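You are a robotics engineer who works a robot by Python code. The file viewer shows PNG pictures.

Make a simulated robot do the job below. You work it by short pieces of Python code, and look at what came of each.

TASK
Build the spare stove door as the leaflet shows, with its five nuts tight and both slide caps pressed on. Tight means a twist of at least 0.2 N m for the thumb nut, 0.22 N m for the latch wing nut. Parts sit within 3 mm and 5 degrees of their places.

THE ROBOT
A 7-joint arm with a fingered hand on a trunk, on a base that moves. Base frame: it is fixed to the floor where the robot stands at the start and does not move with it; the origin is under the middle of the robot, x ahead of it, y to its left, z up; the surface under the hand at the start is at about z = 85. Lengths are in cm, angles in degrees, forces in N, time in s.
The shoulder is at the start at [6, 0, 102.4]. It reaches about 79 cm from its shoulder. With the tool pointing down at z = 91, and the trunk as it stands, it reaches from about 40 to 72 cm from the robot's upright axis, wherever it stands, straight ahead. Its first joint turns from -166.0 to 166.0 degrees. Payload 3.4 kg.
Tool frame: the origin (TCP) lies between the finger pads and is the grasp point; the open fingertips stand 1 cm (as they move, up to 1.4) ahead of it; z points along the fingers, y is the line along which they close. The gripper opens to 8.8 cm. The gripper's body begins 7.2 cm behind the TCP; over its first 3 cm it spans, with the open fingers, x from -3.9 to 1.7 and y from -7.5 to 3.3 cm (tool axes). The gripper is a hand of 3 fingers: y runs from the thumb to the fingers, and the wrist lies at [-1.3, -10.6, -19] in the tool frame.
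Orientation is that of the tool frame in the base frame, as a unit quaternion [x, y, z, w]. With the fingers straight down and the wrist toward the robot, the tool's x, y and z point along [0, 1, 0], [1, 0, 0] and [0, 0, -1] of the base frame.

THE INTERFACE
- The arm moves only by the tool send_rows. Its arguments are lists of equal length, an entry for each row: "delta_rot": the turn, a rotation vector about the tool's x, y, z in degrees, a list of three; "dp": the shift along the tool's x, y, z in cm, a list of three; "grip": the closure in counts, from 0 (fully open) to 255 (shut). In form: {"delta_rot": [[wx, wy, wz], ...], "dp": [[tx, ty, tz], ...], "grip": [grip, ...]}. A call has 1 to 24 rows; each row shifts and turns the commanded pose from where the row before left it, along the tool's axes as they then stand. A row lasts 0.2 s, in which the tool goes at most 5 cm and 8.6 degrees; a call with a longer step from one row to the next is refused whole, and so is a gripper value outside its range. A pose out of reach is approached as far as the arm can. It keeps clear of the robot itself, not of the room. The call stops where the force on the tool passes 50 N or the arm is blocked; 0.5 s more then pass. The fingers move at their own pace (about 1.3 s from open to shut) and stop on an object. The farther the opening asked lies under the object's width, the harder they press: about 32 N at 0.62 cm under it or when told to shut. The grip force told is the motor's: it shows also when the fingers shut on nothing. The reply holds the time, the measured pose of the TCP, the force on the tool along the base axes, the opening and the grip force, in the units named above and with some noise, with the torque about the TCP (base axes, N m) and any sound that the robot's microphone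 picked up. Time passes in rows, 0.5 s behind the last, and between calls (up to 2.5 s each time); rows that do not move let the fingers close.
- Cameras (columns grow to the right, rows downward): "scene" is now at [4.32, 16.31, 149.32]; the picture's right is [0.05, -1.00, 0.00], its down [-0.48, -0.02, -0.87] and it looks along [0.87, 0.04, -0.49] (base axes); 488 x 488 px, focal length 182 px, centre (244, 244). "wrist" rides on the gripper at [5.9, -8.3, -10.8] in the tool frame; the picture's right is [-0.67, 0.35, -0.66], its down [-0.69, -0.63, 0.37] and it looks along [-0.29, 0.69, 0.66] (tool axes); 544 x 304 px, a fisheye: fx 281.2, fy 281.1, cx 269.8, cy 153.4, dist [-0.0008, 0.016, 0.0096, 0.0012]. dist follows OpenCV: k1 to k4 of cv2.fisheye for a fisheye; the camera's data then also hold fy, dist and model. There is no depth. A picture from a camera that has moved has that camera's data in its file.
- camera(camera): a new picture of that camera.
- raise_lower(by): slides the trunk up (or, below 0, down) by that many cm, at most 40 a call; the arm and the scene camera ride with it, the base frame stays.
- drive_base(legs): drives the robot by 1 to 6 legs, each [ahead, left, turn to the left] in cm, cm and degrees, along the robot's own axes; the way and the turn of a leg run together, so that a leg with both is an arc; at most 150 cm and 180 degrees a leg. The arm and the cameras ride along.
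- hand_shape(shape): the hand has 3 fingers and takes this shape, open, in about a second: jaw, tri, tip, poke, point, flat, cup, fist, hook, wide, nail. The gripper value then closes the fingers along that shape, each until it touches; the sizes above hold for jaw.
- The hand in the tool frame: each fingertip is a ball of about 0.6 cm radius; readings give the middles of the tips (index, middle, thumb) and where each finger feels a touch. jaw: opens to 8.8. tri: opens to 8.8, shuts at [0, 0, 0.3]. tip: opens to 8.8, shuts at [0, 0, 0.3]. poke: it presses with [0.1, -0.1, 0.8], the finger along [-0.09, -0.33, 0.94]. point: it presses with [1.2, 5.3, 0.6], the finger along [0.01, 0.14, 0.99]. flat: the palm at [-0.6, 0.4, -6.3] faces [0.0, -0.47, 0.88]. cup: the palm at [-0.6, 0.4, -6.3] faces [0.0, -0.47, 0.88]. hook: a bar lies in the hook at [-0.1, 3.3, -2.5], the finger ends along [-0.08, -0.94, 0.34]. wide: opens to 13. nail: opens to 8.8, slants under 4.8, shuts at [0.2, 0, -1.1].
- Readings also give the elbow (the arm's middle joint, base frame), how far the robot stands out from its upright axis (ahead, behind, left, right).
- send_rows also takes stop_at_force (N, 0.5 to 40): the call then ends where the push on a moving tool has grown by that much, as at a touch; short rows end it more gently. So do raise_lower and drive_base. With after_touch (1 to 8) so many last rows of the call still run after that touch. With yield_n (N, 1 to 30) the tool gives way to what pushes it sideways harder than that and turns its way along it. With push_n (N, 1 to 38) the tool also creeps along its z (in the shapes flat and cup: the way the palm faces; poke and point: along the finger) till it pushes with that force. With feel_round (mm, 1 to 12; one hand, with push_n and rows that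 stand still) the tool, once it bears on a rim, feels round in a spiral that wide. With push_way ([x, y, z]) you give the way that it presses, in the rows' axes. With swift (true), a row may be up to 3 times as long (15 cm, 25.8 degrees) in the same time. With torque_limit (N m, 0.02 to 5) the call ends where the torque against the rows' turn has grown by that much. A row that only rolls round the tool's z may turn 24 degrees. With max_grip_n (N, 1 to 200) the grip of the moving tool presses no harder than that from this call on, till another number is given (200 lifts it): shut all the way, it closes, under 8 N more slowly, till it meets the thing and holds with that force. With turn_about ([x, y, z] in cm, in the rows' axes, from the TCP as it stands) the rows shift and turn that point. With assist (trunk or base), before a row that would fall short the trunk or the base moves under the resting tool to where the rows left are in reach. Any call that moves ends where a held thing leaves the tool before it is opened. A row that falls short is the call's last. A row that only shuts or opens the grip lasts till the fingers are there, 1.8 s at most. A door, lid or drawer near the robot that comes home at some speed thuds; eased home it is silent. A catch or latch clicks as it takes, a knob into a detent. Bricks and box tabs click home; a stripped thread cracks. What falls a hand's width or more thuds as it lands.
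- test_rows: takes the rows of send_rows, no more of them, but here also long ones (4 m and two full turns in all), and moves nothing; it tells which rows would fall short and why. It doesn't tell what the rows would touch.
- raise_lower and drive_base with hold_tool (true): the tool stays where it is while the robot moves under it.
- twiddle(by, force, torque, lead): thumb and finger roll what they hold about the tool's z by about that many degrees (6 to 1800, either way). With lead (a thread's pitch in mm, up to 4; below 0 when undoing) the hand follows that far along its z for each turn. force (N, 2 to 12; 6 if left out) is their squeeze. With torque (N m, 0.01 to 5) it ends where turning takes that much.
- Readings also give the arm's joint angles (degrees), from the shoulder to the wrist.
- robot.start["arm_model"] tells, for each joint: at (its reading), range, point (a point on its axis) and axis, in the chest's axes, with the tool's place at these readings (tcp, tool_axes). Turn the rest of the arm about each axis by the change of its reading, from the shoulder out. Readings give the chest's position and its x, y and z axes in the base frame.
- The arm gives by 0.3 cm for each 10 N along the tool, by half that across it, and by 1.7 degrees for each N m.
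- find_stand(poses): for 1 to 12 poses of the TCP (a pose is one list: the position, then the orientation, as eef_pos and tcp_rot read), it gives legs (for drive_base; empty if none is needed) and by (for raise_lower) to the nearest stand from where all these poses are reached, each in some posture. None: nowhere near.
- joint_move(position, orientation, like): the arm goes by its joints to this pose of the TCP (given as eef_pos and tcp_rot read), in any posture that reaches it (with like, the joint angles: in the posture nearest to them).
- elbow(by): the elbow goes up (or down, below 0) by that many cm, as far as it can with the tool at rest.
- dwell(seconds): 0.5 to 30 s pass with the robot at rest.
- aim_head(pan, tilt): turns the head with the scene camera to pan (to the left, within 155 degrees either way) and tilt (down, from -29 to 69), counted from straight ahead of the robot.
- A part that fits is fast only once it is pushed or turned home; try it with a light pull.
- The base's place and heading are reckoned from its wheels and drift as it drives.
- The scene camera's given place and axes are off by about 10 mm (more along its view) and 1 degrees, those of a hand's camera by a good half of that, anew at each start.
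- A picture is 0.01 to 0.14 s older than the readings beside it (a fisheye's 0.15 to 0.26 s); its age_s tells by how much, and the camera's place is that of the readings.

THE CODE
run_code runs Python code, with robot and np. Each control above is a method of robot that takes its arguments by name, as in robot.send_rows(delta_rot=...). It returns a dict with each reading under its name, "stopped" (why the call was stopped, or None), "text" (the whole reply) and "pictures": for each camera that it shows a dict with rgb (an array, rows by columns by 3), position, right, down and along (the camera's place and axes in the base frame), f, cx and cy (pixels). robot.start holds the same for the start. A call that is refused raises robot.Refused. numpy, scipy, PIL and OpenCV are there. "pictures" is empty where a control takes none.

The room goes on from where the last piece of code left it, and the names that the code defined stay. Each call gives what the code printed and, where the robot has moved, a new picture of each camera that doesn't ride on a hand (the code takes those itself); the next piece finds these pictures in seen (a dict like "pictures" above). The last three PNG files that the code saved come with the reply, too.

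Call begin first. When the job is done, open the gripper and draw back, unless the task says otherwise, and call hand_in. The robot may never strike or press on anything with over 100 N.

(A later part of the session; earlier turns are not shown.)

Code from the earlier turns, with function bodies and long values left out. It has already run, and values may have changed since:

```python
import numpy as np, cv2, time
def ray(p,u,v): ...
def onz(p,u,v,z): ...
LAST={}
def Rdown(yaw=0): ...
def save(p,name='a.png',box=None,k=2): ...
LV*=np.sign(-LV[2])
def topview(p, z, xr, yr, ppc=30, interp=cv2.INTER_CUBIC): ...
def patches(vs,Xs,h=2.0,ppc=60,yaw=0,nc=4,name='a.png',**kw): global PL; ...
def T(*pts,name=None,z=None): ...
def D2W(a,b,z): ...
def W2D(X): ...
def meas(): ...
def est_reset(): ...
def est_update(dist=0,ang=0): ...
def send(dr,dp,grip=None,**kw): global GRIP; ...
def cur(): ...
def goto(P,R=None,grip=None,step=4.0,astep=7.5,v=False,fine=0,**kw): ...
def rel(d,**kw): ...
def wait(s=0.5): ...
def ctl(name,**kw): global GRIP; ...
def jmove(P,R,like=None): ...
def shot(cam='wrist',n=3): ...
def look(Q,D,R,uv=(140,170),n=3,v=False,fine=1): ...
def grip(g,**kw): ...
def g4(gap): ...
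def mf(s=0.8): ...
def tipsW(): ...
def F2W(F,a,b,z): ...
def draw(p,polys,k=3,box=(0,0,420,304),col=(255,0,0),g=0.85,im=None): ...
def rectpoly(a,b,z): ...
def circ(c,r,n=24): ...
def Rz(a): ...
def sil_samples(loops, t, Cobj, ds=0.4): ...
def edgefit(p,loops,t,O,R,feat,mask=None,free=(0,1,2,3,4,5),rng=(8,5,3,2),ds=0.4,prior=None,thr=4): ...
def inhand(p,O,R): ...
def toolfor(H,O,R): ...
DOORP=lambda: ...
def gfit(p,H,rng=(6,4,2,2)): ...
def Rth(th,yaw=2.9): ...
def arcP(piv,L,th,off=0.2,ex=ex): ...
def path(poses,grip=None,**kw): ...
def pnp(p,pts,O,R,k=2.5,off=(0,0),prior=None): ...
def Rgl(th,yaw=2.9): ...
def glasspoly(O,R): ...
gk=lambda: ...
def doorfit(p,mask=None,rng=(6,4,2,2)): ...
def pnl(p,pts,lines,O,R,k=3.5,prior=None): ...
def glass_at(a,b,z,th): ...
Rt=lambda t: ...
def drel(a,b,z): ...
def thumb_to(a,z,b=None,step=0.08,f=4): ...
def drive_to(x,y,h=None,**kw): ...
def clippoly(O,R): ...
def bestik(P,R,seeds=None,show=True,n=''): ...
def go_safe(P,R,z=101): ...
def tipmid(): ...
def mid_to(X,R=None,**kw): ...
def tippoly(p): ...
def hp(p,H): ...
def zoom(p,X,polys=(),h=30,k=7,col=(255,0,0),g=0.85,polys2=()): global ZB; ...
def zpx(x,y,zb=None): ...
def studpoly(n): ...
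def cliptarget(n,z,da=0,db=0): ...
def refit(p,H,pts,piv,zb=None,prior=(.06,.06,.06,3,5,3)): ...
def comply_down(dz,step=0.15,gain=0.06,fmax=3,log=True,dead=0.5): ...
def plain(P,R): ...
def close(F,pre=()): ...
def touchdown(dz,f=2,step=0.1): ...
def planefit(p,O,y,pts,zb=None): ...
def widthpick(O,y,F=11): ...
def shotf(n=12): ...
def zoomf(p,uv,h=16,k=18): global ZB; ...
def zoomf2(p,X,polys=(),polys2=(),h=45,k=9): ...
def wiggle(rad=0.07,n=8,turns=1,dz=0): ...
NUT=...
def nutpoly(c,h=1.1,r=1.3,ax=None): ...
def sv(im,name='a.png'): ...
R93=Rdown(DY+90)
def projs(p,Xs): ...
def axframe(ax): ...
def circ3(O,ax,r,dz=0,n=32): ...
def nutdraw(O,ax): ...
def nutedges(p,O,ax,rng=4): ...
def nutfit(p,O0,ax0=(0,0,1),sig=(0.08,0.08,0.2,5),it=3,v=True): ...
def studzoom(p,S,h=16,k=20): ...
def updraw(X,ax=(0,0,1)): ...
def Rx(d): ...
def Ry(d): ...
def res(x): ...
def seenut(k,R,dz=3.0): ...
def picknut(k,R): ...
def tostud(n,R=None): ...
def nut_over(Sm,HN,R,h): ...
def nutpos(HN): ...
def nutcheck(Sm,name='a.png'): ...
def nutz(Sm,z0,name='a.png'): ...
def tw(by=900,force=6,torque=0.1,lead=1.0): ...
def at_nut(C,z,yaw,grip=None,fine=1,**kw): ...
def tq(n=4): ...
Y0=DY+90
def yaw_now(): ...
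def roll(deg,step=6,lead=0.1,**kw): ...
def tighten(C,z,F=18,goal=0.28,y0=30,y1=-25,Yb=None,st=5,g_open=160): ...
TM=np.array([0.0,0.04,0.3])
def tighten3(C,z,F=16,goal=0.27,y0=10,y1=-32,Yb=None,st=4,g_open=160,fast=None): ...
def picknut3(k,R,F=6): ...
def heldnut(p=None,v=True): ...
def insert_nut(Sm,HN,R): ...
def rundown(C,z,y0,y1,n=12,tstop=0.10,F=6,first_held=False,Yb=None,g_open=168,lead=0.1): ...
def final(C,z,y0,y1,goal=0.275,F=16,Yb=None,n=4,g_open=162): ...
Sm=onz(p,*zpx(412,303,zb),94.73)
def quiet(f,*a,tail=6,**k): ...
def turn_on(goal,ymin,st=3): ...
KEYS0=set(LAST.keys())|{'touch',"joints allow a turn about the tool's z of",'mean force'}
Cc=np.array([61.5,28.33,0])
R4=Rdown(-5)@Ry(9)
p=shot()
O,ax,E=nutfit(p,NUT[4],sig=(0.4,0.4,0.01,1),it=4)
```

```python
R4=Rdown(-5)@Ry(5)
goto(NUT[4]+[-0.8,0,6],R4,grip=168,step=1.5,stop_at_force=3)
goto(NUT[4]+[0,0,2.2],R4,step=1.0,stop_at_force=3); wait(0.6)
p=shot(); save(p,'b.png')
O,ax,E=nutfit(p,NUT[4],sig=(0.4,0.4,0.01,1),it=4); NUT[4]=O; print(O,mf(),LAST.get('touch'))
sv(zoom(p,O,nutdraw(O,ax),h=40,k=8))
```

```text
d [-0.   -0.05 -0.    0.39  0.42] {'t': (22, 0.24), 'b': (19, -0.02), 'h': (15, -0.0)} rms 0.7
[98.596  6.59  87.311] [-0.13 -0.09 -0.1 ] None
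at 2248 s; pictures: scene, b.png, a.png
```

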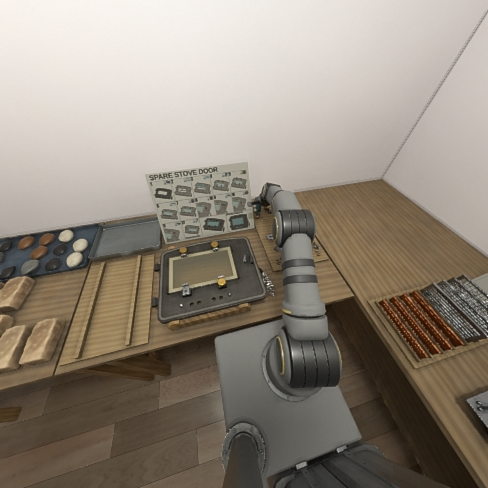

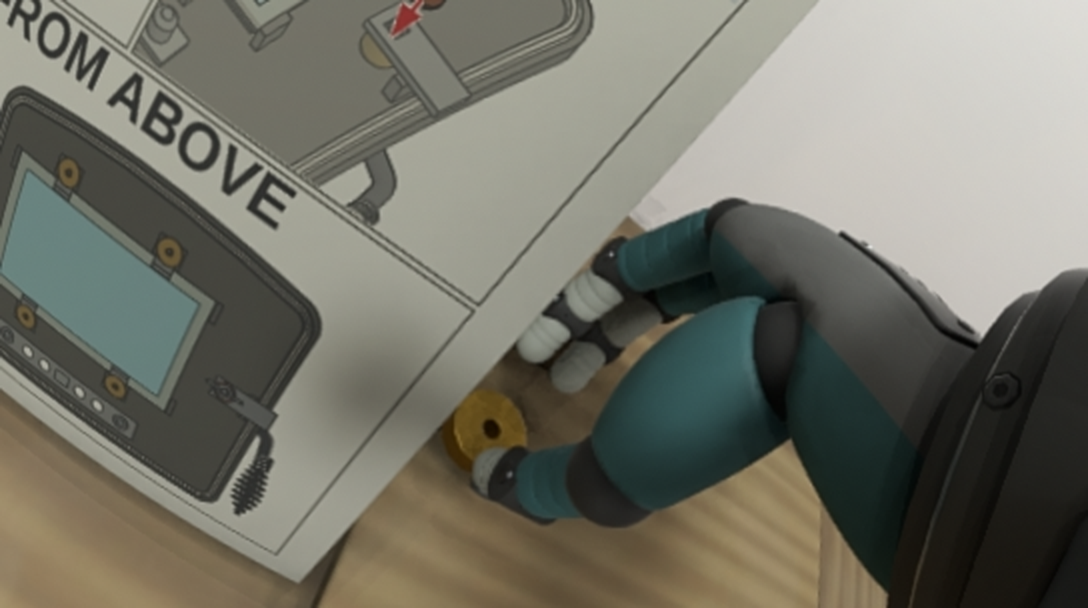

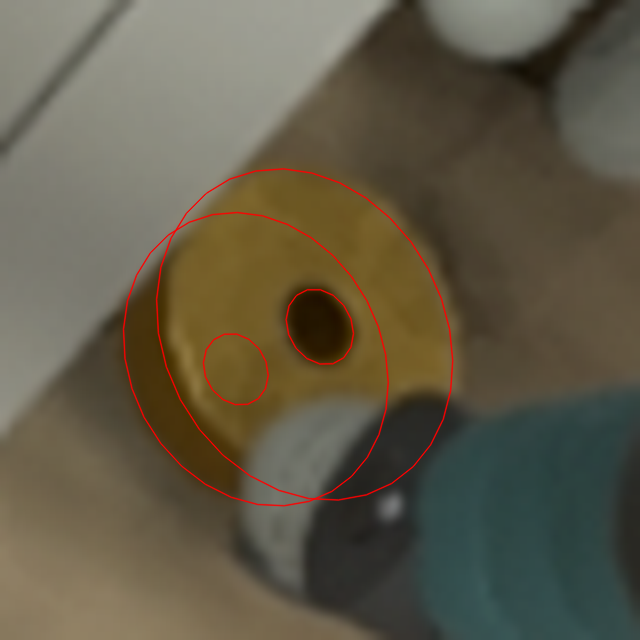

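```python
goto(NUT[4]+[0,0,-0.40]-R4@TM,R4,fine=2,step=0.7,stop_at_force=3); wait(0.5); print(mf())
close(6)
P,R=cur(); HN=(R.T@(NUT[4]-P),R.T@np.array([0,0,1.]))
rel([0,0,1.0],step=0.5); rel([-1,-1,4],step=1.5); wait(0.5)
print('gap',LAST['finger_gap'],LAST['finger_force'],LAST['fingertips'])
rel([-7,-1,5],step=2.5)
R93b=R93@Ry(5)
if LAST['finger_gap']>1.3:
    S=tostud('FL',R93b)
    p=shotf(8)
    P,R=cur()
    O,ax,E=nutfit(p,P+R@HN[0],R@HN[1],sig=(0.08,0.08,0.1,5)); HN=(R.T@(O-P),R.T@ax); print(ax,HN)
    im,zb=studzoom(p,S); sv(im); print(zb)
    sv(np.hstack([zoom(p,O,nutdraw(O,ax),h=40,k=8),zoom(p,S-[-0.6,0,1.2],clippoly(*cliptarget('FL',93.25)),h=40,k=8)]),'b.png')
```

```text
[-0.06  0.24  0.07]
 eef_pos=[98.63, 6.62, 87.22] tcp_rot=[0.735, 0.677, 0.035, -0.029] ft_force=[0.0, -0.1, 0.6] torque=[-0.01, -0.01, 0.0] finger_gap=2.04 finger_force=5.6   mean force: [-0.02, 0.2, -0.26] | touch: [[0.64, 1.28, 0.33], [-0.4, 1.24, 0.28], [-0.11, -1.15, 0.29]]
gap 2.09 5.8 [[0.81, 1.62, 0.24], [-0.67, 1.61, 0.29], [0.05, -1.61, 0.21]]
jm eef_pos=[61.97, 40.29, 104.41] tcp_rot=[-0.026, 0.999, -0.001, -0.042] ft_force=[-0.4, 0.3, 0.8] torque=[0.02, 0.02, -0.05] finger_gap=2.08 finger_force=5.3   touch: [[0.6, 1.29, 0.29], [-0.53, 1.37, 0.34], [-0.01, -1.08, 0.24]]
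[-5.0, 3.5, 21.4, 112.8, 41.0, 57.4, -83.0]
d [-0.05  0.15 -0.02 -1.64 -0.34] {'t': (23, -0.05), 'b': (14, 0.02), 'h': (15, 0.11)} rms 0.37
[-0.029 -0.005  1.   ] (array([ 0.087,  0.185, -0.081]), array([ 0.116, -0.004, -0.993]))
(np.int64(193), np.int64(191), 20)
at 2267 s; pictures: scene, a.png, b.png
```

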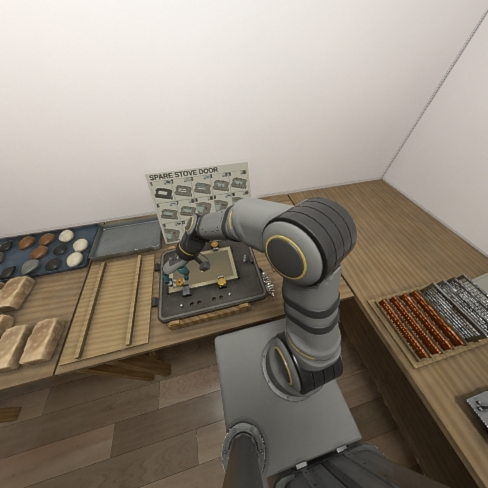

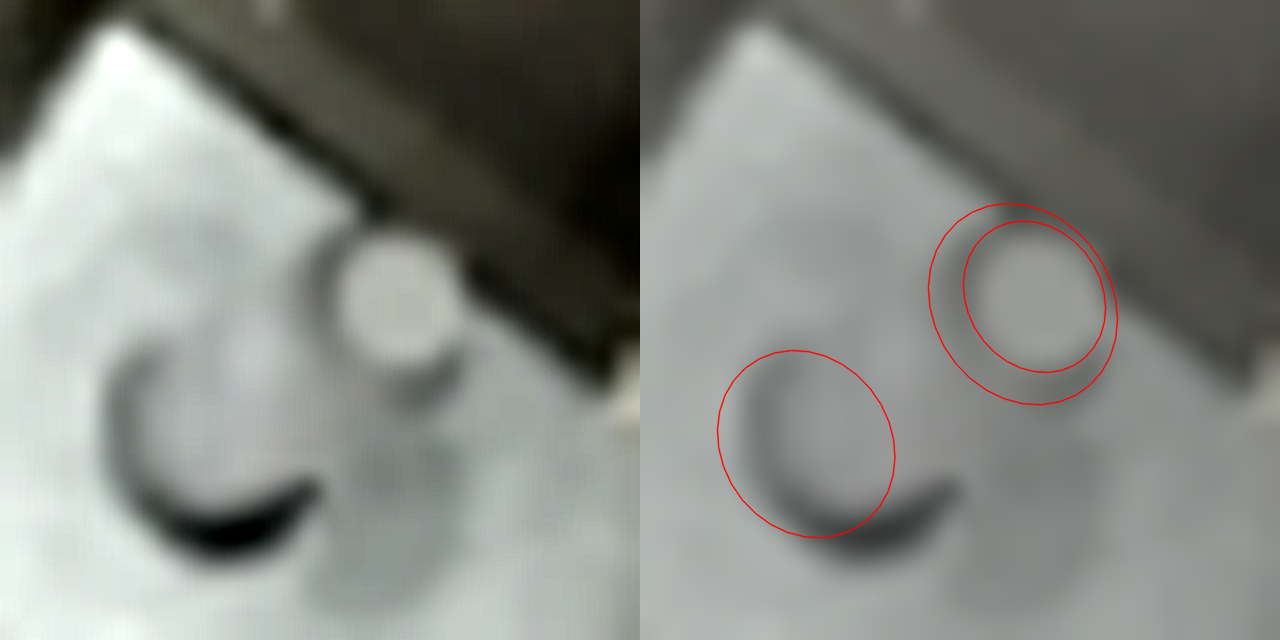

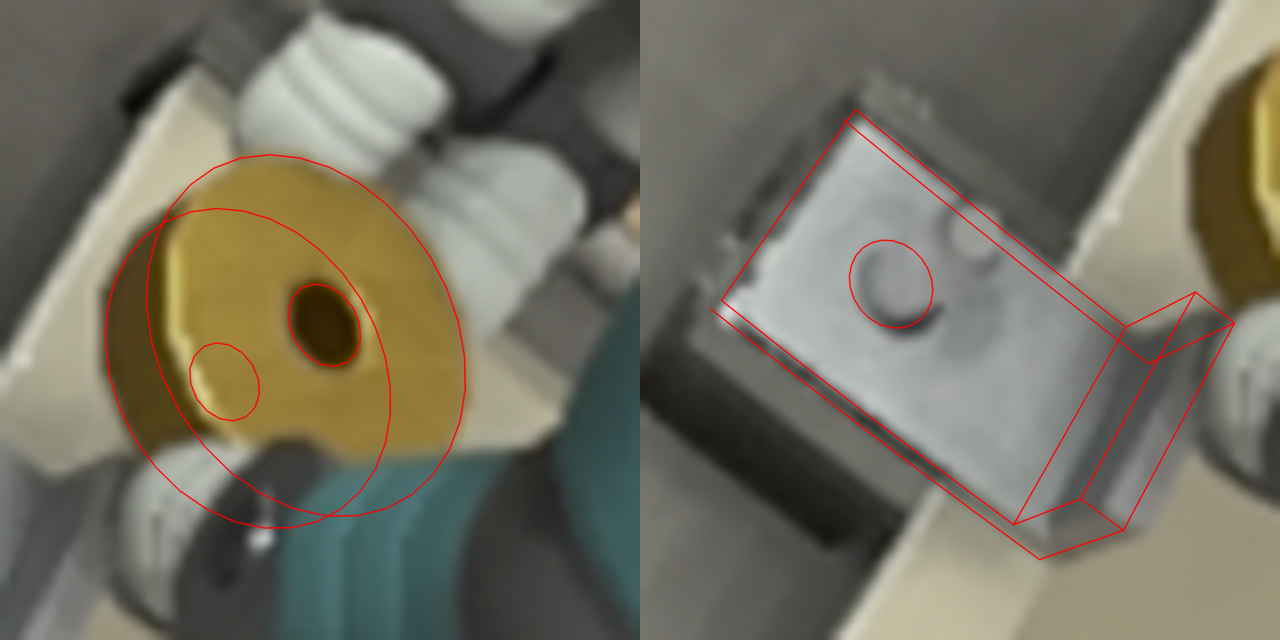

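```python
Sm=onz(p,*zpx(400,298,zb),94.73); print(Sm,Sm-S)
insert_nut(Sm,HN,R93b)
H=nutcheck(Sm)
```

```text
[60.865 40.363 94.73 ] [0.016 0.007 0.   ]
[ 0.005 -0.002  0.201] [ 0.28 -0.12 -0.36]
[60.92 40.17 96.22] [ 0.2   0.15 -0.38]
[60.91 40.17 96.13] [ 0.45 -0.16 -0.32]
[60.9  40.16 96.04] [-0.25  0.02 -0.44]
[60.9  40.16 95.93] [ 0.21  0.12 -0.52]
[60.91 40.16 95.82] [ 0.05  0.22 -0.08]
[60.91 40.15 95.72] [-0.09 -0.59 -0.61]
[60.91 40.11 95.61] [-0.23  0.26 -0.49]
[60.9  40.11 95.51] [0.84 0.53 0.28]
[60.95 40.14 95.41] [ 0.15 -0.01 -0.7 ]
[60.96 40.15 95.3 ] [-0.48  0.09 -0.32]
[60.96 40.15 95.21] [-0.07 -0.08 -0.15]
[60.95 40.15 95.1 ] [-0.06 -1.54 -2.05]
[60.95 40.06 95.09] [-0.23 -0.07 -2.05]
[60.96 40.06 94.99] [-0.49  1.14 -0.15]
[60.95 40.12 94.9 ] [0.56 0.16 1.43]
[ 0.041 -0.052 -1.125] [ 0.69 -0.25  0.74]
d [ -0.01  -0.03   0.07 -11.56  15.18] {'t': (18, -0.0), 'b': (11, 0.12), 'h': (15, 0.15)} rms 0.89
nut centre - TM [-0.01 -0.03  0.02] ax [-0.108  0.255  0.961]
nut top [-0.01 -0.1   0.37] gap 1.31 5.5 [[0.77, 1.25, 0.34], [-0.73, 1.21, 0.36], [0.0, -1.23, 0.18]]
at 2291 s; pictures: scene, a.png
```

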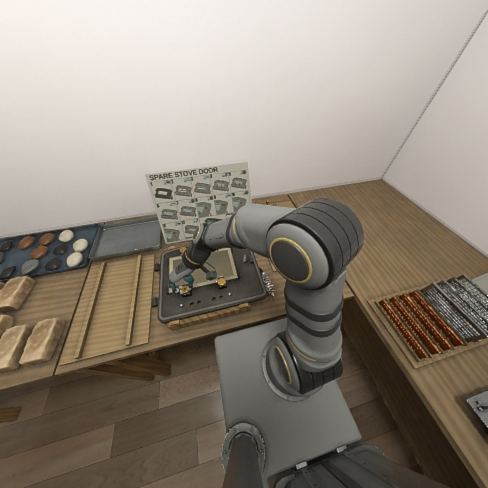

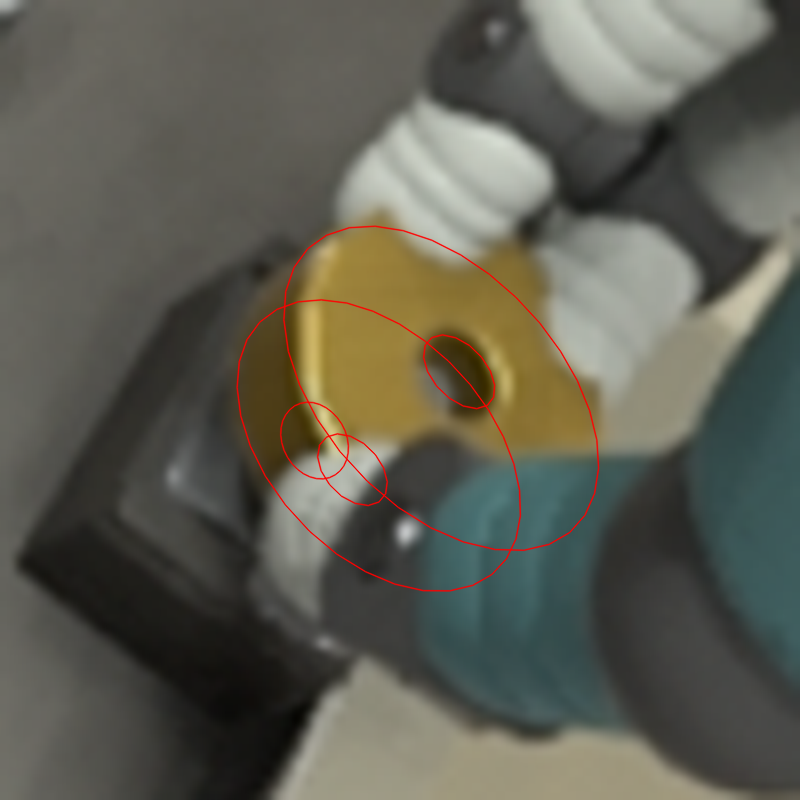

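```python
grip(165); wait(0.6)
z=nutz(Sm,95.1)
```

```text
d [ 0.01 -0.08  0.07 -0.42 -0.64] {'t': (25, 0.23), 'b': (23, 0.09), 'h': (15, -0.19)} rms 0.69
nut top [60.866 40.273 95.174] TCP [60.95 40.12 94.89]
at 2293 s; pictures: scene, a.png
```

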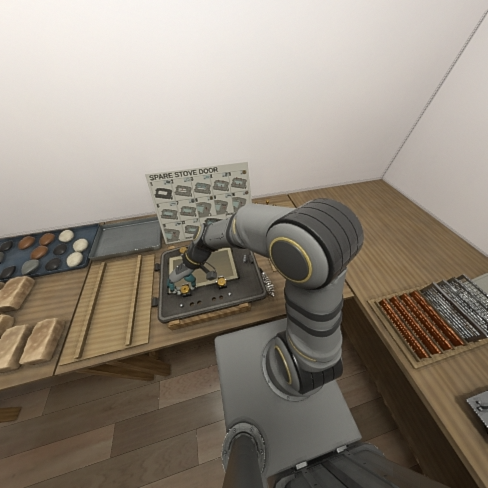

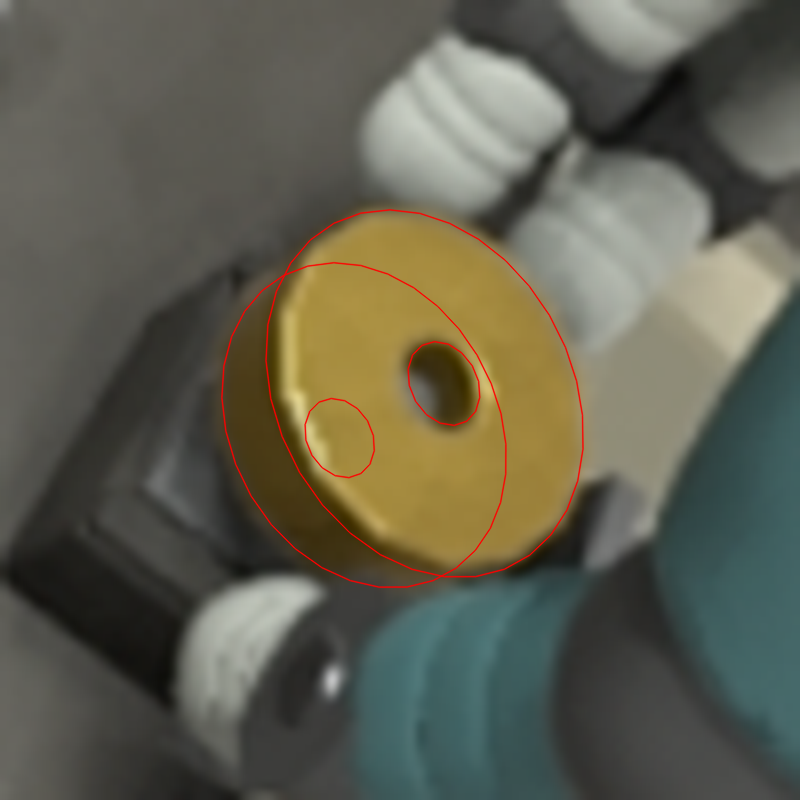

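```python
Cc=np.array([60.88,40.28,0])
res_=quiet(rundown,Cc,94.66,33,-10,n=42,tstop=0.085); print(res_,LAST['elbow'],LAST['joint angles'])
z=nutz(np.array([60.87,40.3,94.73]),94.75)
```

```text
0 43 0.03 [1.54, 0.14, 0.11] 1.97 [60.89 40.25 94.58] 
1 86 0.045 [1.73, 0.93, 0.02] 1.91 [60.96 40.21 94.65] 
...
31 1375 0.02 [-1.11, 1.32, 0.72] 1.74 [60.85 40.32 94.25] 
32 1418 0.025 [-1.87, 1.89, -0.5] 2.0 [60.82 40.32 94.24] 
33 1462 0.01 [-1.3, 2.48, 0.66] 1.96 [60.81 40.27 94.26] 
34 1505 0.075 [-0.59, 3.26, -0.39] 1.74 [60.76 40.32 94.29] 
35 1547 0.01 [-1.44, 1.24, 1.14] 1.91 [60.76 40.31 94.21] 
36 1590 0.11 [1.8, 0.95, -0.33] 2.04 [60.98 40.33 94.3 ]
(True, np.float64(94.21829477213696), np.float64(0.11666666666666665)) [41.05, 15.44, 133.55] [3.0, 7.4, 33.0, 129.7, 53.6, 30.5, -95.5]
d [ 0.01 -0.    0.16 -0.13  0.04] {'t': (23, 0.03), 'b': (21, -0.1), 'h': (15, 0.66)} rms 0.75
nut top [60.876 40.298 94.908] TCP [60.89 40.28 94.66]
at 2595 s; pictures: scene, a.png
```

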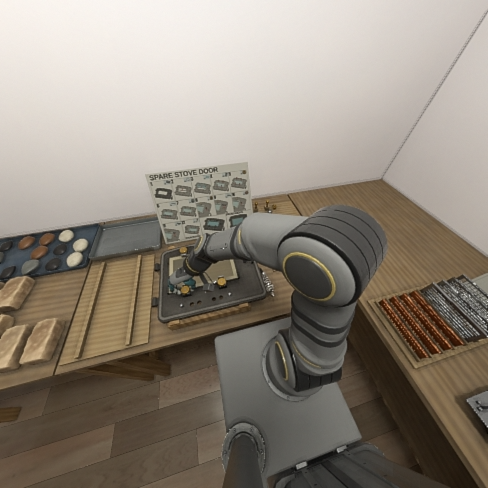

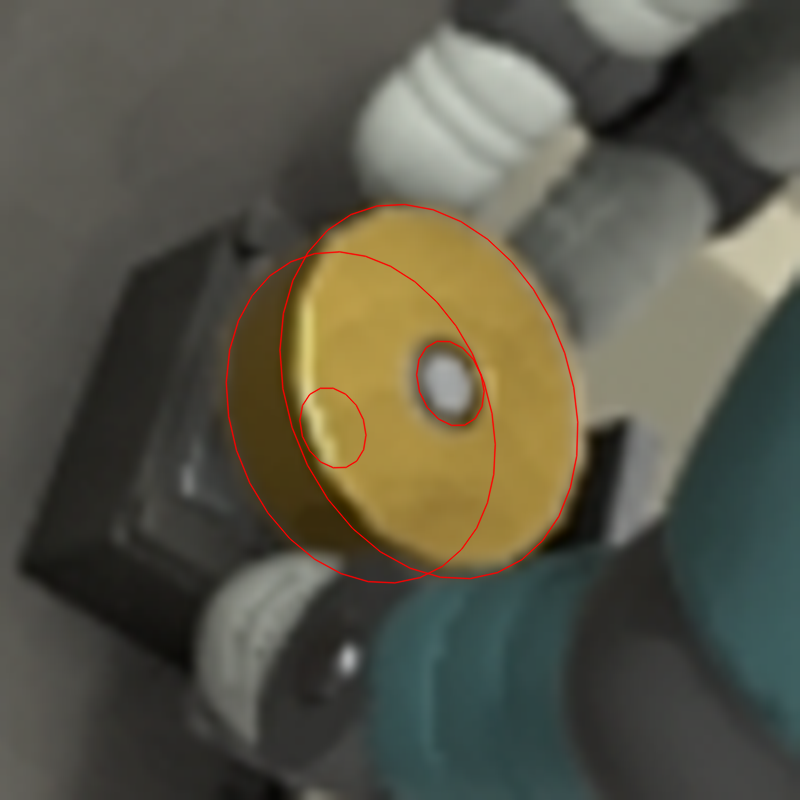

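```python
Cc=np.array([60.87,40.31,0])
print(final(Cc,94.3,30,-10,goal=0.265,F=16,n=5))
z=nutz(np.array([60.87,40.3,94.73]),94.75)
```

```text
eef_pos=[60.87, 40.26, 94.7] tcp_rot=[-0.283, 0.959, -0.001, 0.001] ft_force=[-0.1, 0.4, 0.2] torque=[-0.01, 0.0, -0.03] finger_gap=1.86 finger_force=11.3   mean force: [-0.97, 0.02, 0.1] | touch: [[0.67, 1.0, 0.33], [-0.57, 1.08, 0.35], [0.04, -1.24, 0.21]]
119:0.07/0N 116:0.04/2N 112:0.10/3N 109:0.14/2N 105:0.11/2N 102:0.10/1N 99:0.16/1N 95:0.16/2N 92:0.17/3N 88:0.18/4N 84:0.20/3N [60.71 40.26 94.17] [-3.0, 1.6, 0.5]
 eef_pos=[60.96, 40.42, 94.68] tcp_rot=[-0.281, 0.96, 0.001, 0.0] ft_force=[0.8, 0.9, 0.3] torque=[0.01, 0.02, -0.01] finger_gap=1.86 finger_force=15.7   mean force: [1.2, 0.64, 0.02] | touch: [[0.56, 1.2, 0.34], [-0.54, 1.2, 0.32], [-0.03, -1.18, 0.23]]
119:0.01/3N 116:0.05/2N 113:0.08/1N 109:0.16/2N 106:0.17/3N 102:-0.12/6N slip [60.64 40.38 94.24] [-6.3, -1.5, 0.2]
 eef_pos=[61.03, 40.33, 94.53] tcp_rot=[-0.281, 0.96, -0.003, 0.002] ft_force=[-0.1, 1.8, -0.5] torque=[0.04, 0.01, -0.03] finger_gap=2.04 finger_force=11.7   mean force: [0.44, 0.93, 0.16] | touch: [[0.55, 1.26, 0.33], [-0.52, 1.22, 0.32], [0.1, -1.12, 0.23]]
119:0.02/1N 116:0.02/1N 112:0.07/2N 109:0.14/1N 105:0.16/2N 102:0.22/4N 99:0.22/5N 95:0.21/4N 92:0.24/4N 88:0.24/4N 85:0.25/5N [61.02 40.21 94.35] [5.0, 1.2, 1.5]
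 eef_pos=[60.98, 40.38, 94.63] tcp_rot=[-0.283, 0.959, 0.002, 0.004] ft_force=[0.2, -0.6, -0.3] torque=[0.01, 0.02, 0.02] finger_gap=1.92 finger_force=16.5   mean force: [-0.06, 0.23, -0.05] | touch: [[0.58, 1.2, 0.27], [-0.64, 1.17, 0.35], [-0.02, -1.11, 0.2]]
119:0.03/1N 116:0.07/1N 112:0.12/2N 109:0.16/3N 106:0.16/2N 102:0.21/1N 99:0.18/2N 95:0.16/2N 91:0.15/2N 88:0.19/2N 85:0.27/3N [60.92 40.27 94.19] [2.5, 0.6, 0.1]
held [ 0.034 -0.004  0.2  ]
open [-0.027 -0.01  -0.013]
True
d [ 0.02 -0.02 -0.01  0.35 -1.8 ] {'t': (21, 0.55), 'b': (23, -0.17), 'h': (15, 0.51)} rms 0.79
nut top [60.89  40.261 94.743] TCP [60.95 40.26 94.55]
at 2697 s; pictures: scene, a.png
```

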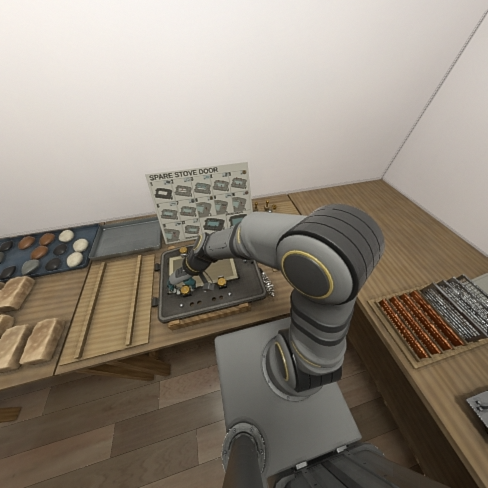

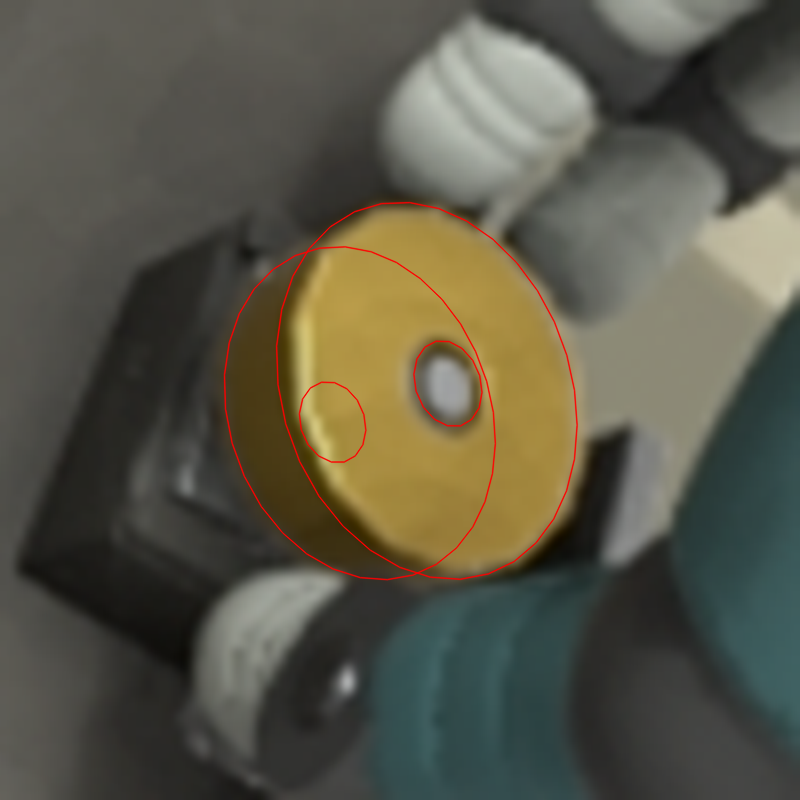

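```python
rel([0,0,3],step=1); rel([0,0,7])
plain(np.array([62,38,104.]),R93)
PV=[]
for b,yw in [(7.8,Y0),(7.8,Y0+40),(0,Y0+20),(-7.8,Y0),(-7.8,Y0+40)]:
    R_=Rdown(yw); Q=D2W(-12.4,b,93)
    goto(Q+R_@np.array([-3.5,1.5,0])+[0,0,5.0],R_,fine=1,grip=150); wait(0.6); PV.append(shotf(6))
save(PV[2],'b.png')
patches(PV,[D2W(-12.4,7.8,93.0),D2W(-12.4,-7.8,93.0)],h=2.0,ppc=60,nc=5,name='a.png')
```

```text
jm eef_pos=[62.03, 38.04, 103.99] tcp_rot=[-0.026, 1.0, -0.001, 0.002] ft_force=[0.3, -0.1, 0.3] torque=[0.0, 0.01, -0.02] finger_gap=3.28 finger_force=0.0   
[4.3, -1.7, 27.1, 118.7, 43.4, 55.4, -90.5]
at 2716 s; pictures: scene, b.png, a.png
```

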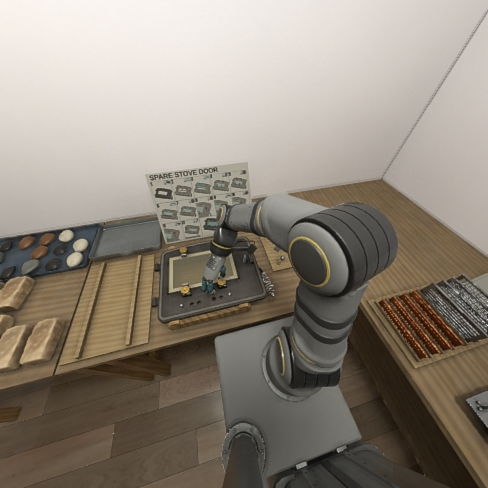

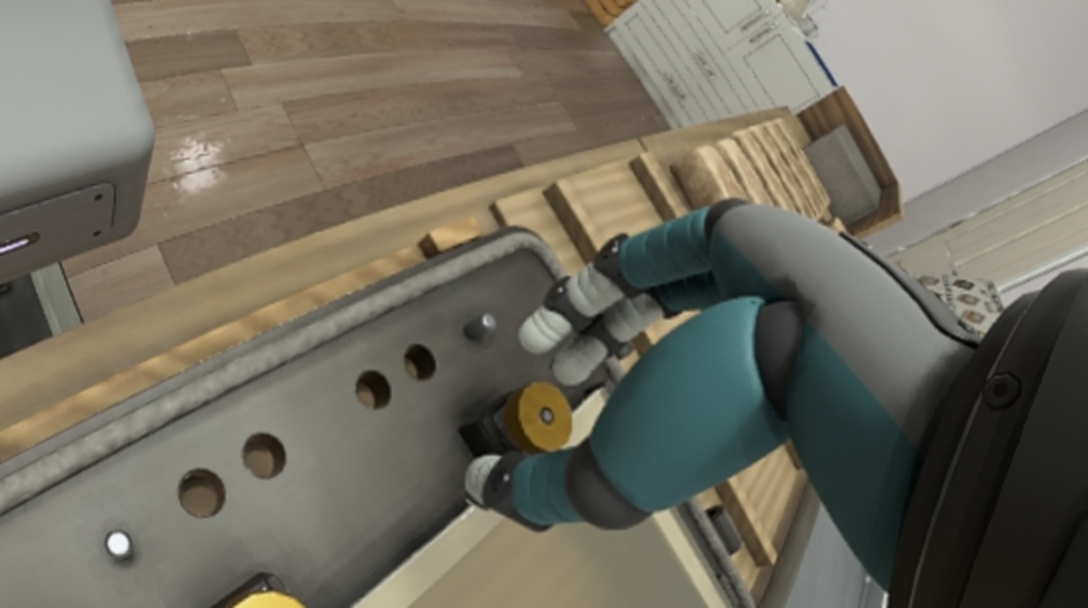

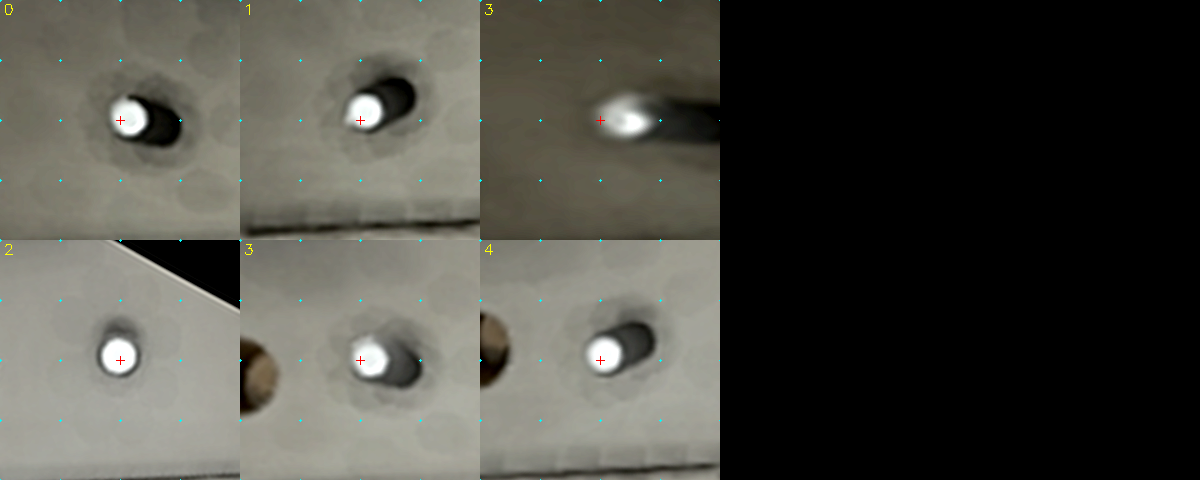

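```python
PL_,e=T((129,117),(365,111),(626,120)); print(PL_,W2D(PL_),e)
PR_,e=T((119,356),(370,358),(604,355)); print(PR_,W2D(PR_),e)
print(np.linalg.norm(PL_-PR_))
ims=[]
for q in (PV[2],PV[3],PV[4]):
    ims.append(np.asarray(topview(q,91.55,(53.5,61.5),(24,45),ppc=50)))
print(ims[0].shape)
sv(np.vstack(ims) if ims[0].shape[1]>ims[0].shape[0] else np.hstack(ims))
```

```text
[56.83 41.99 92.66] [-12.33   7.83  92.66] [[0.0, -0.6], [-0.4, -0.2], [0.3, 0.3]]
[57.58 26.37 92.74] [-12.35  -7.81  92.74] [[-0.2, -0.0], [0.4, -0.7], [-0.5, 0.4]]
15.638200024299472
(400, 1050, 3)
at 2716 s; pictures: a.png
```

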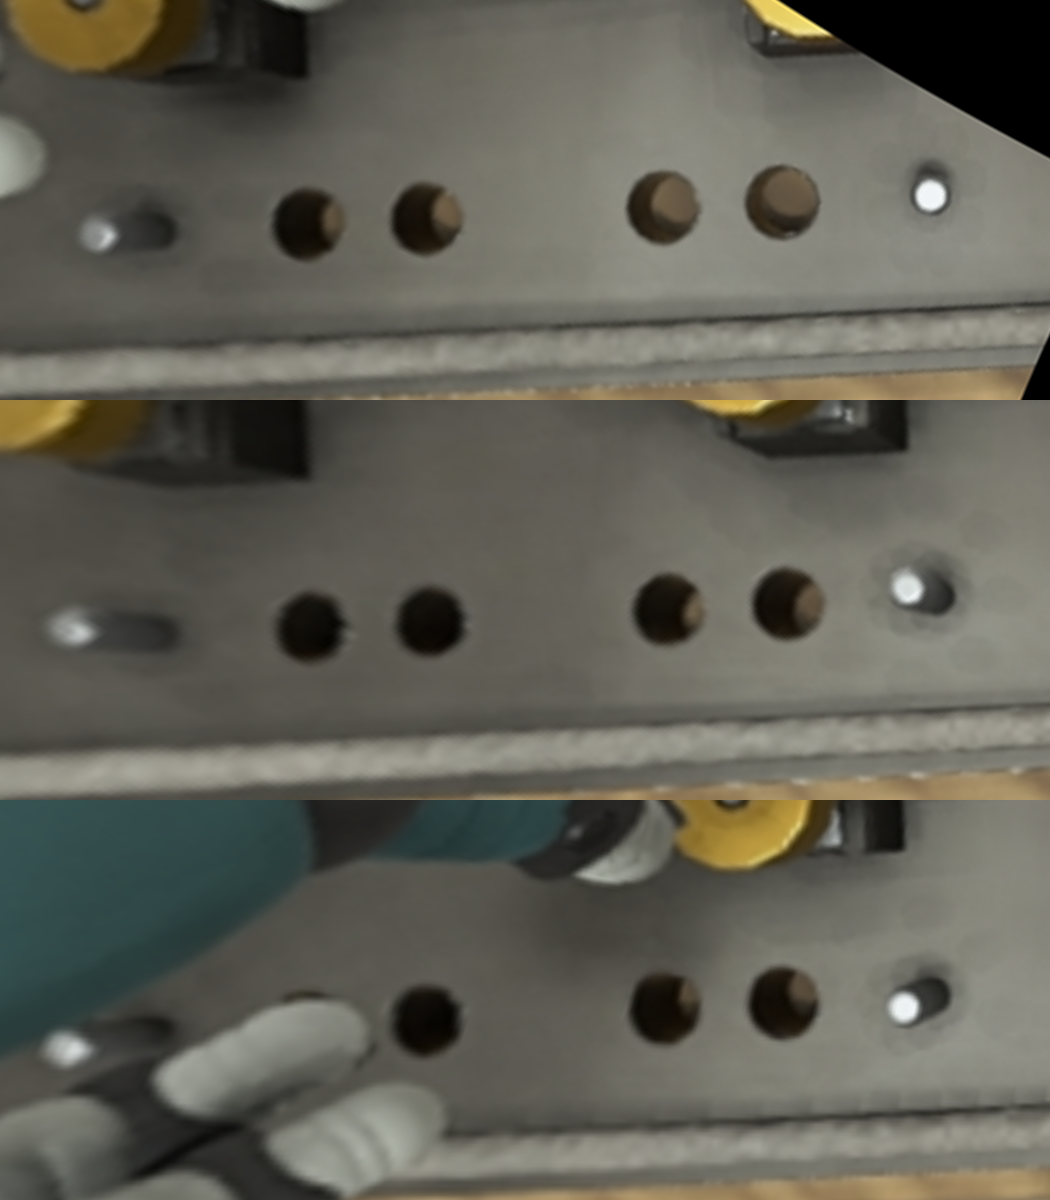

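```python
SLT=np.array([57.22,34.14,91.55]); SLY=2.75
rel([0,0,6])
plain(np.array([83,-4.7,104.]),Rdown(90))
LV=[]
for yw,off in [(90,[0,0,0]),(60,[2,1,0]),(20,[1,-2,0])]:
    goto(np.array([85,-4.7,93.5])+off,Rdown(yw),fine=1,grip=150); wait(0.6); LV.append(shotf(6))
save(LV[0],'b.png')
sv(np.vstack([np.asarray(topview(q,87.2,(81.5,88.5),(-16,6.5),ppc=50)) for q in LV]))
```

```text
Traceback (most recent call last):
  File "code187", line 4, in <module>
    plain(np.array([83,-4.7,104.]),Rdown(90))
    ~~~~~^^^^^^^^^^^^^^^^^^^^^^^^^^^^^^^^^^^^
  File "code91", line 5, in plain
    q=bestik(P,R,seeds=[[0,30,0,90,0,40,0],[0,30,0,90,60,70,-100],[0,30,0,90,-60,70,100]],show=False);return jmove(P,R,q)
                                                                                                             ~~~~~^^^^^^^
  File "code38", line 50, in jmove
    r=ctl('joint_move',position=[float(x) for x in P],orientation=Rot.from_matrix(R).as_quat().tolist(),**kw);brief(r,'jm');print(r['joint angles']);return r
  File "code38", line 44, in ctl
    r=upd(getattr(robot,name)(**kw))
          ~~~~~~~~~~~~~~~~~~~^^^^^^
Refused: it found no way there; nothing moved
at 2717 s; pictures: scene
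```

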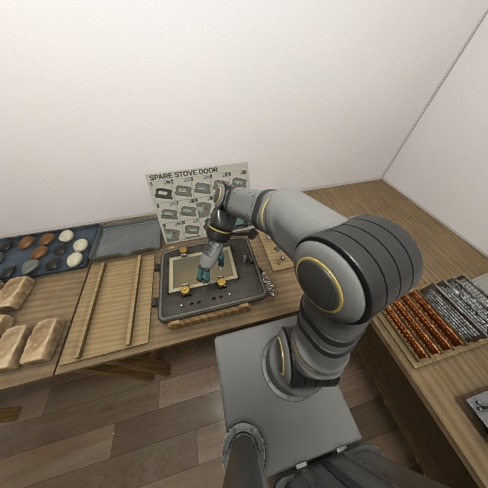

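```python
print(cur(),LAST['joint angles'])
for yw in (90,-90,0): bestik(np.array([85,-4.7,88.5]),Rdown(yw),n=str(yw))
goto(np.array([70,12,103.]),Rdown(90),step=3)
goto(np.array([83,-4.7,101.]),Rdown(90),step=3); print(LAST['joint angles'],LAST['elbow'])
LV=[]
for yw,off in [(90,[0,0,0]),(60,[2,1,0]),(20,[1,-2,0])]:
    goto(np.array([85,-4.7,93.5])+off,Rdown(yw),fine=1,grip=150); wait(0.6); LV.append(shotf(6))
save(LV[0],'b.png')
sv(np.vstack([np.asarray(topview(q,87.2,(81.5,88.5),(-16,6.5),ppc=50)) for q in LV]))
```

```text
(array([ 59.108,  29.847, 103.99 ]), array([[-0.735, -0.678,  0.002],
       [-0.678,  0.735, -0.002],
       [-0.   , -0.003, -1.   ]])) [12.1, 1.9, 26.1, 115.3, 32.1, 82.3, -125.7]
90 [  33.   83.    6.   14.   26.   99. -118.] err 0.49 2.0 elbow [ 58.   1. 108.] wrist [ 85. -15. 108.]
-90 [ 13.  49.   2.  76. -47.  58. 108.] err 0.0 0.0 elbow [ 57.  10. 123.] wrist [ 84.   6. 107.]
0 [ 51.  42.  28.  95.   1.  14. -33.] err 0.0 0.0 elbow [ 49.  -0. 125.] wrist [ 74.  -6. 107.]
goto eef_pos=[82.47, -4.15, 100.88] tcp_rot=[0.0, 1.0, 0.002, -0.001] ft_force=[0.9, 0.3, 0.1] torque=[0.0, 0.02, -0.02] finger_gap=3.42 finger_force=0.1   out of reach, approached as far as the arm can: row 8 (row 8: joint 6 at its end (1 is at the shoulder); short by 0.8 cm and 0.0 degrees) | joints allow a turn about the tool's z of: [0.0, 0.0]
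[33.8, 71.8, 7.2, 11.8, 27.8, 112.8, -110.4] [57.56, 0.54, 113.02]
goto eef_pos=[82.89, -4.25, 99.11] tcp_rot=[0.0, 1.0, 0.002, -0.001] ft_force=[0.3, 0.2, -0.4] torque=[0.0, 0.03, -0.04] finger_gap=3.42 finger_force=0.1   out of reach, approached as far as the arm can: row 1 (row 1: the arm is stretched; short by 2.0 cm and 0.0 degrees) | joints allow a turn about the tool's z of: [0.0, 0.0]
at 2729 s; pictures: scene, b.png, a.png
```

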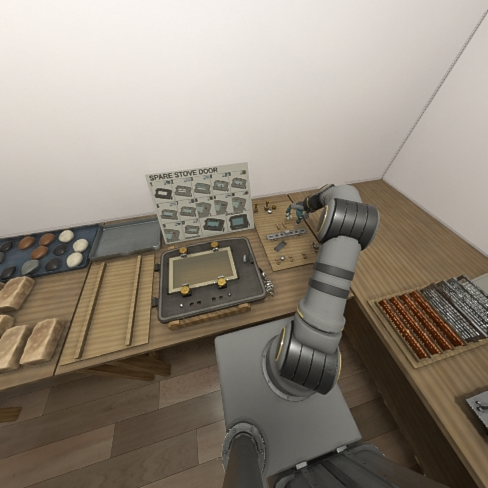

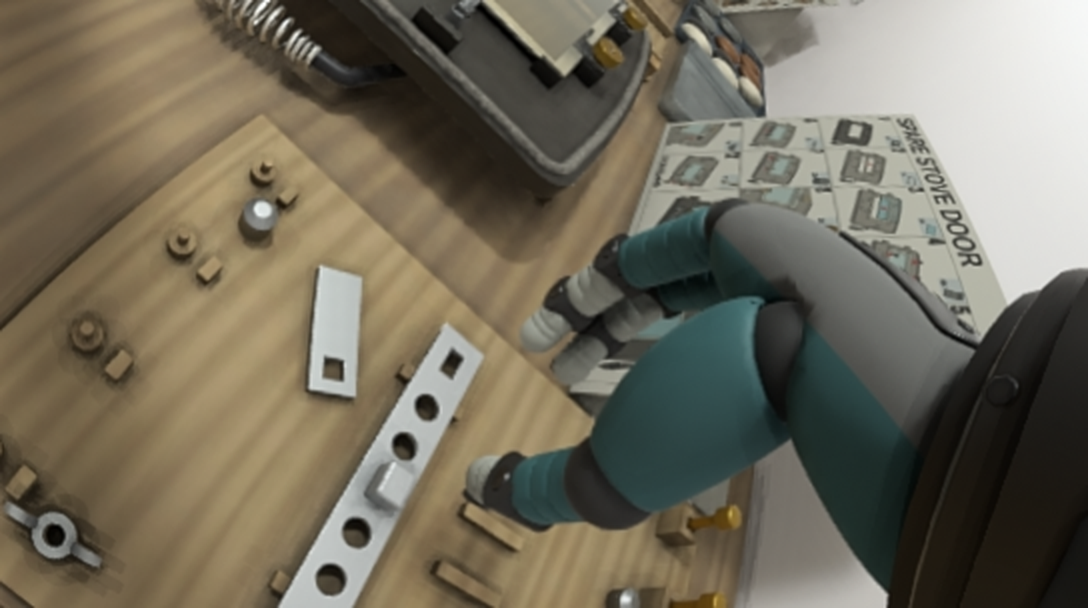

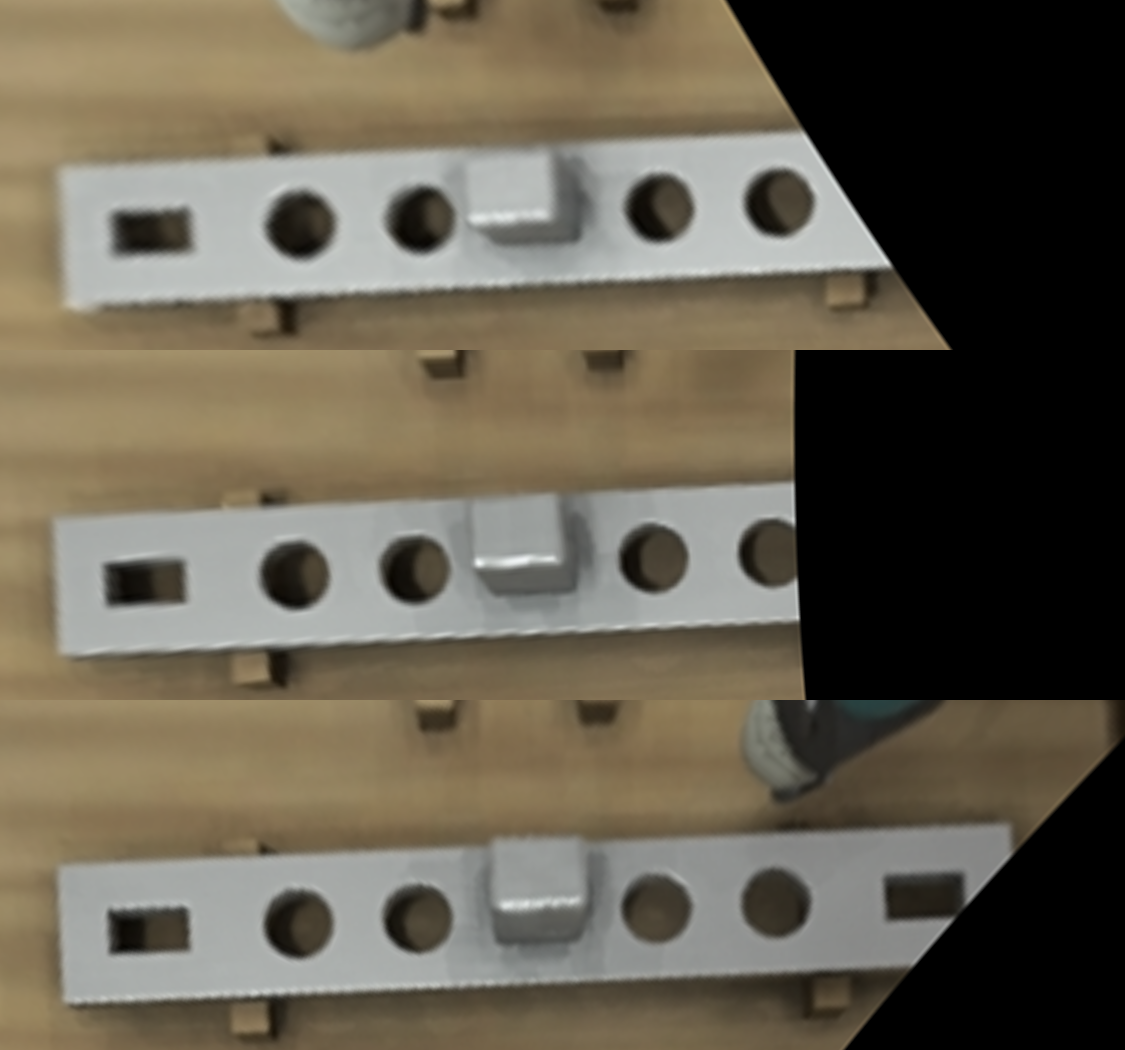

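```python
rel([0,0,8])
drive_to(20.5,12.6)
print(LAST['robot x, y, heading'],LAST['chest position'])
RS=Rdown(2.6)
bestik(np.array([84.24,-4.25,88.3]),RS); bestik(SLT+[0,0,1.5],RS); bestik(SLT+[0,0,10],RS)
plain(np.array([82,-4.25,102.]),RS)
goto(np.array([84.24,-4.25,92.5]),RS,grip=170,fine=1); wait(0.6)
p=shotf(6); save(p,'b.png')
sv(topview(p,87.2,(81.5,88.5),(-16,6.5),ppc=50))
```

```text
base [20.48, 12.82, 3.2] None
[20.48, 12.82, 3.2] [20.58, 12.6, 108.0]
 [ 36.  54.  18.  70.   6.  24. -33.] err 0.0 0.0 elbow [ 46.   1. 121.] wrist [ 74.  -6. 107.]
 [-49.   5.  -8. 136. -67.  25. 100.] err 0.0 0.0 elbow [ 30.  17. 134.] wrist [ 47.  32. 112.]
 [-27.  -8.  14. 130. -40.  35.  70.] err 0.0 0.0 elbow [ 26.  13. 134.] wrist [ 47.  32. 121.]
jm eef_pos=[82.0, -4.21, 101.93] tcp_rot=[0.691, 0.723, 0.001, -0.001] ft_force=[-0.7, 1.1, -0.6] torque=[-0.03, -0.01, 0.0] finger_gap=3.42 finger_force=0.0   
[30.0, 36.5, 7.0, 71.0, 17.1, 40.1, -35.2]
at 2736 s; pictures: scene, b.png, a.png
```

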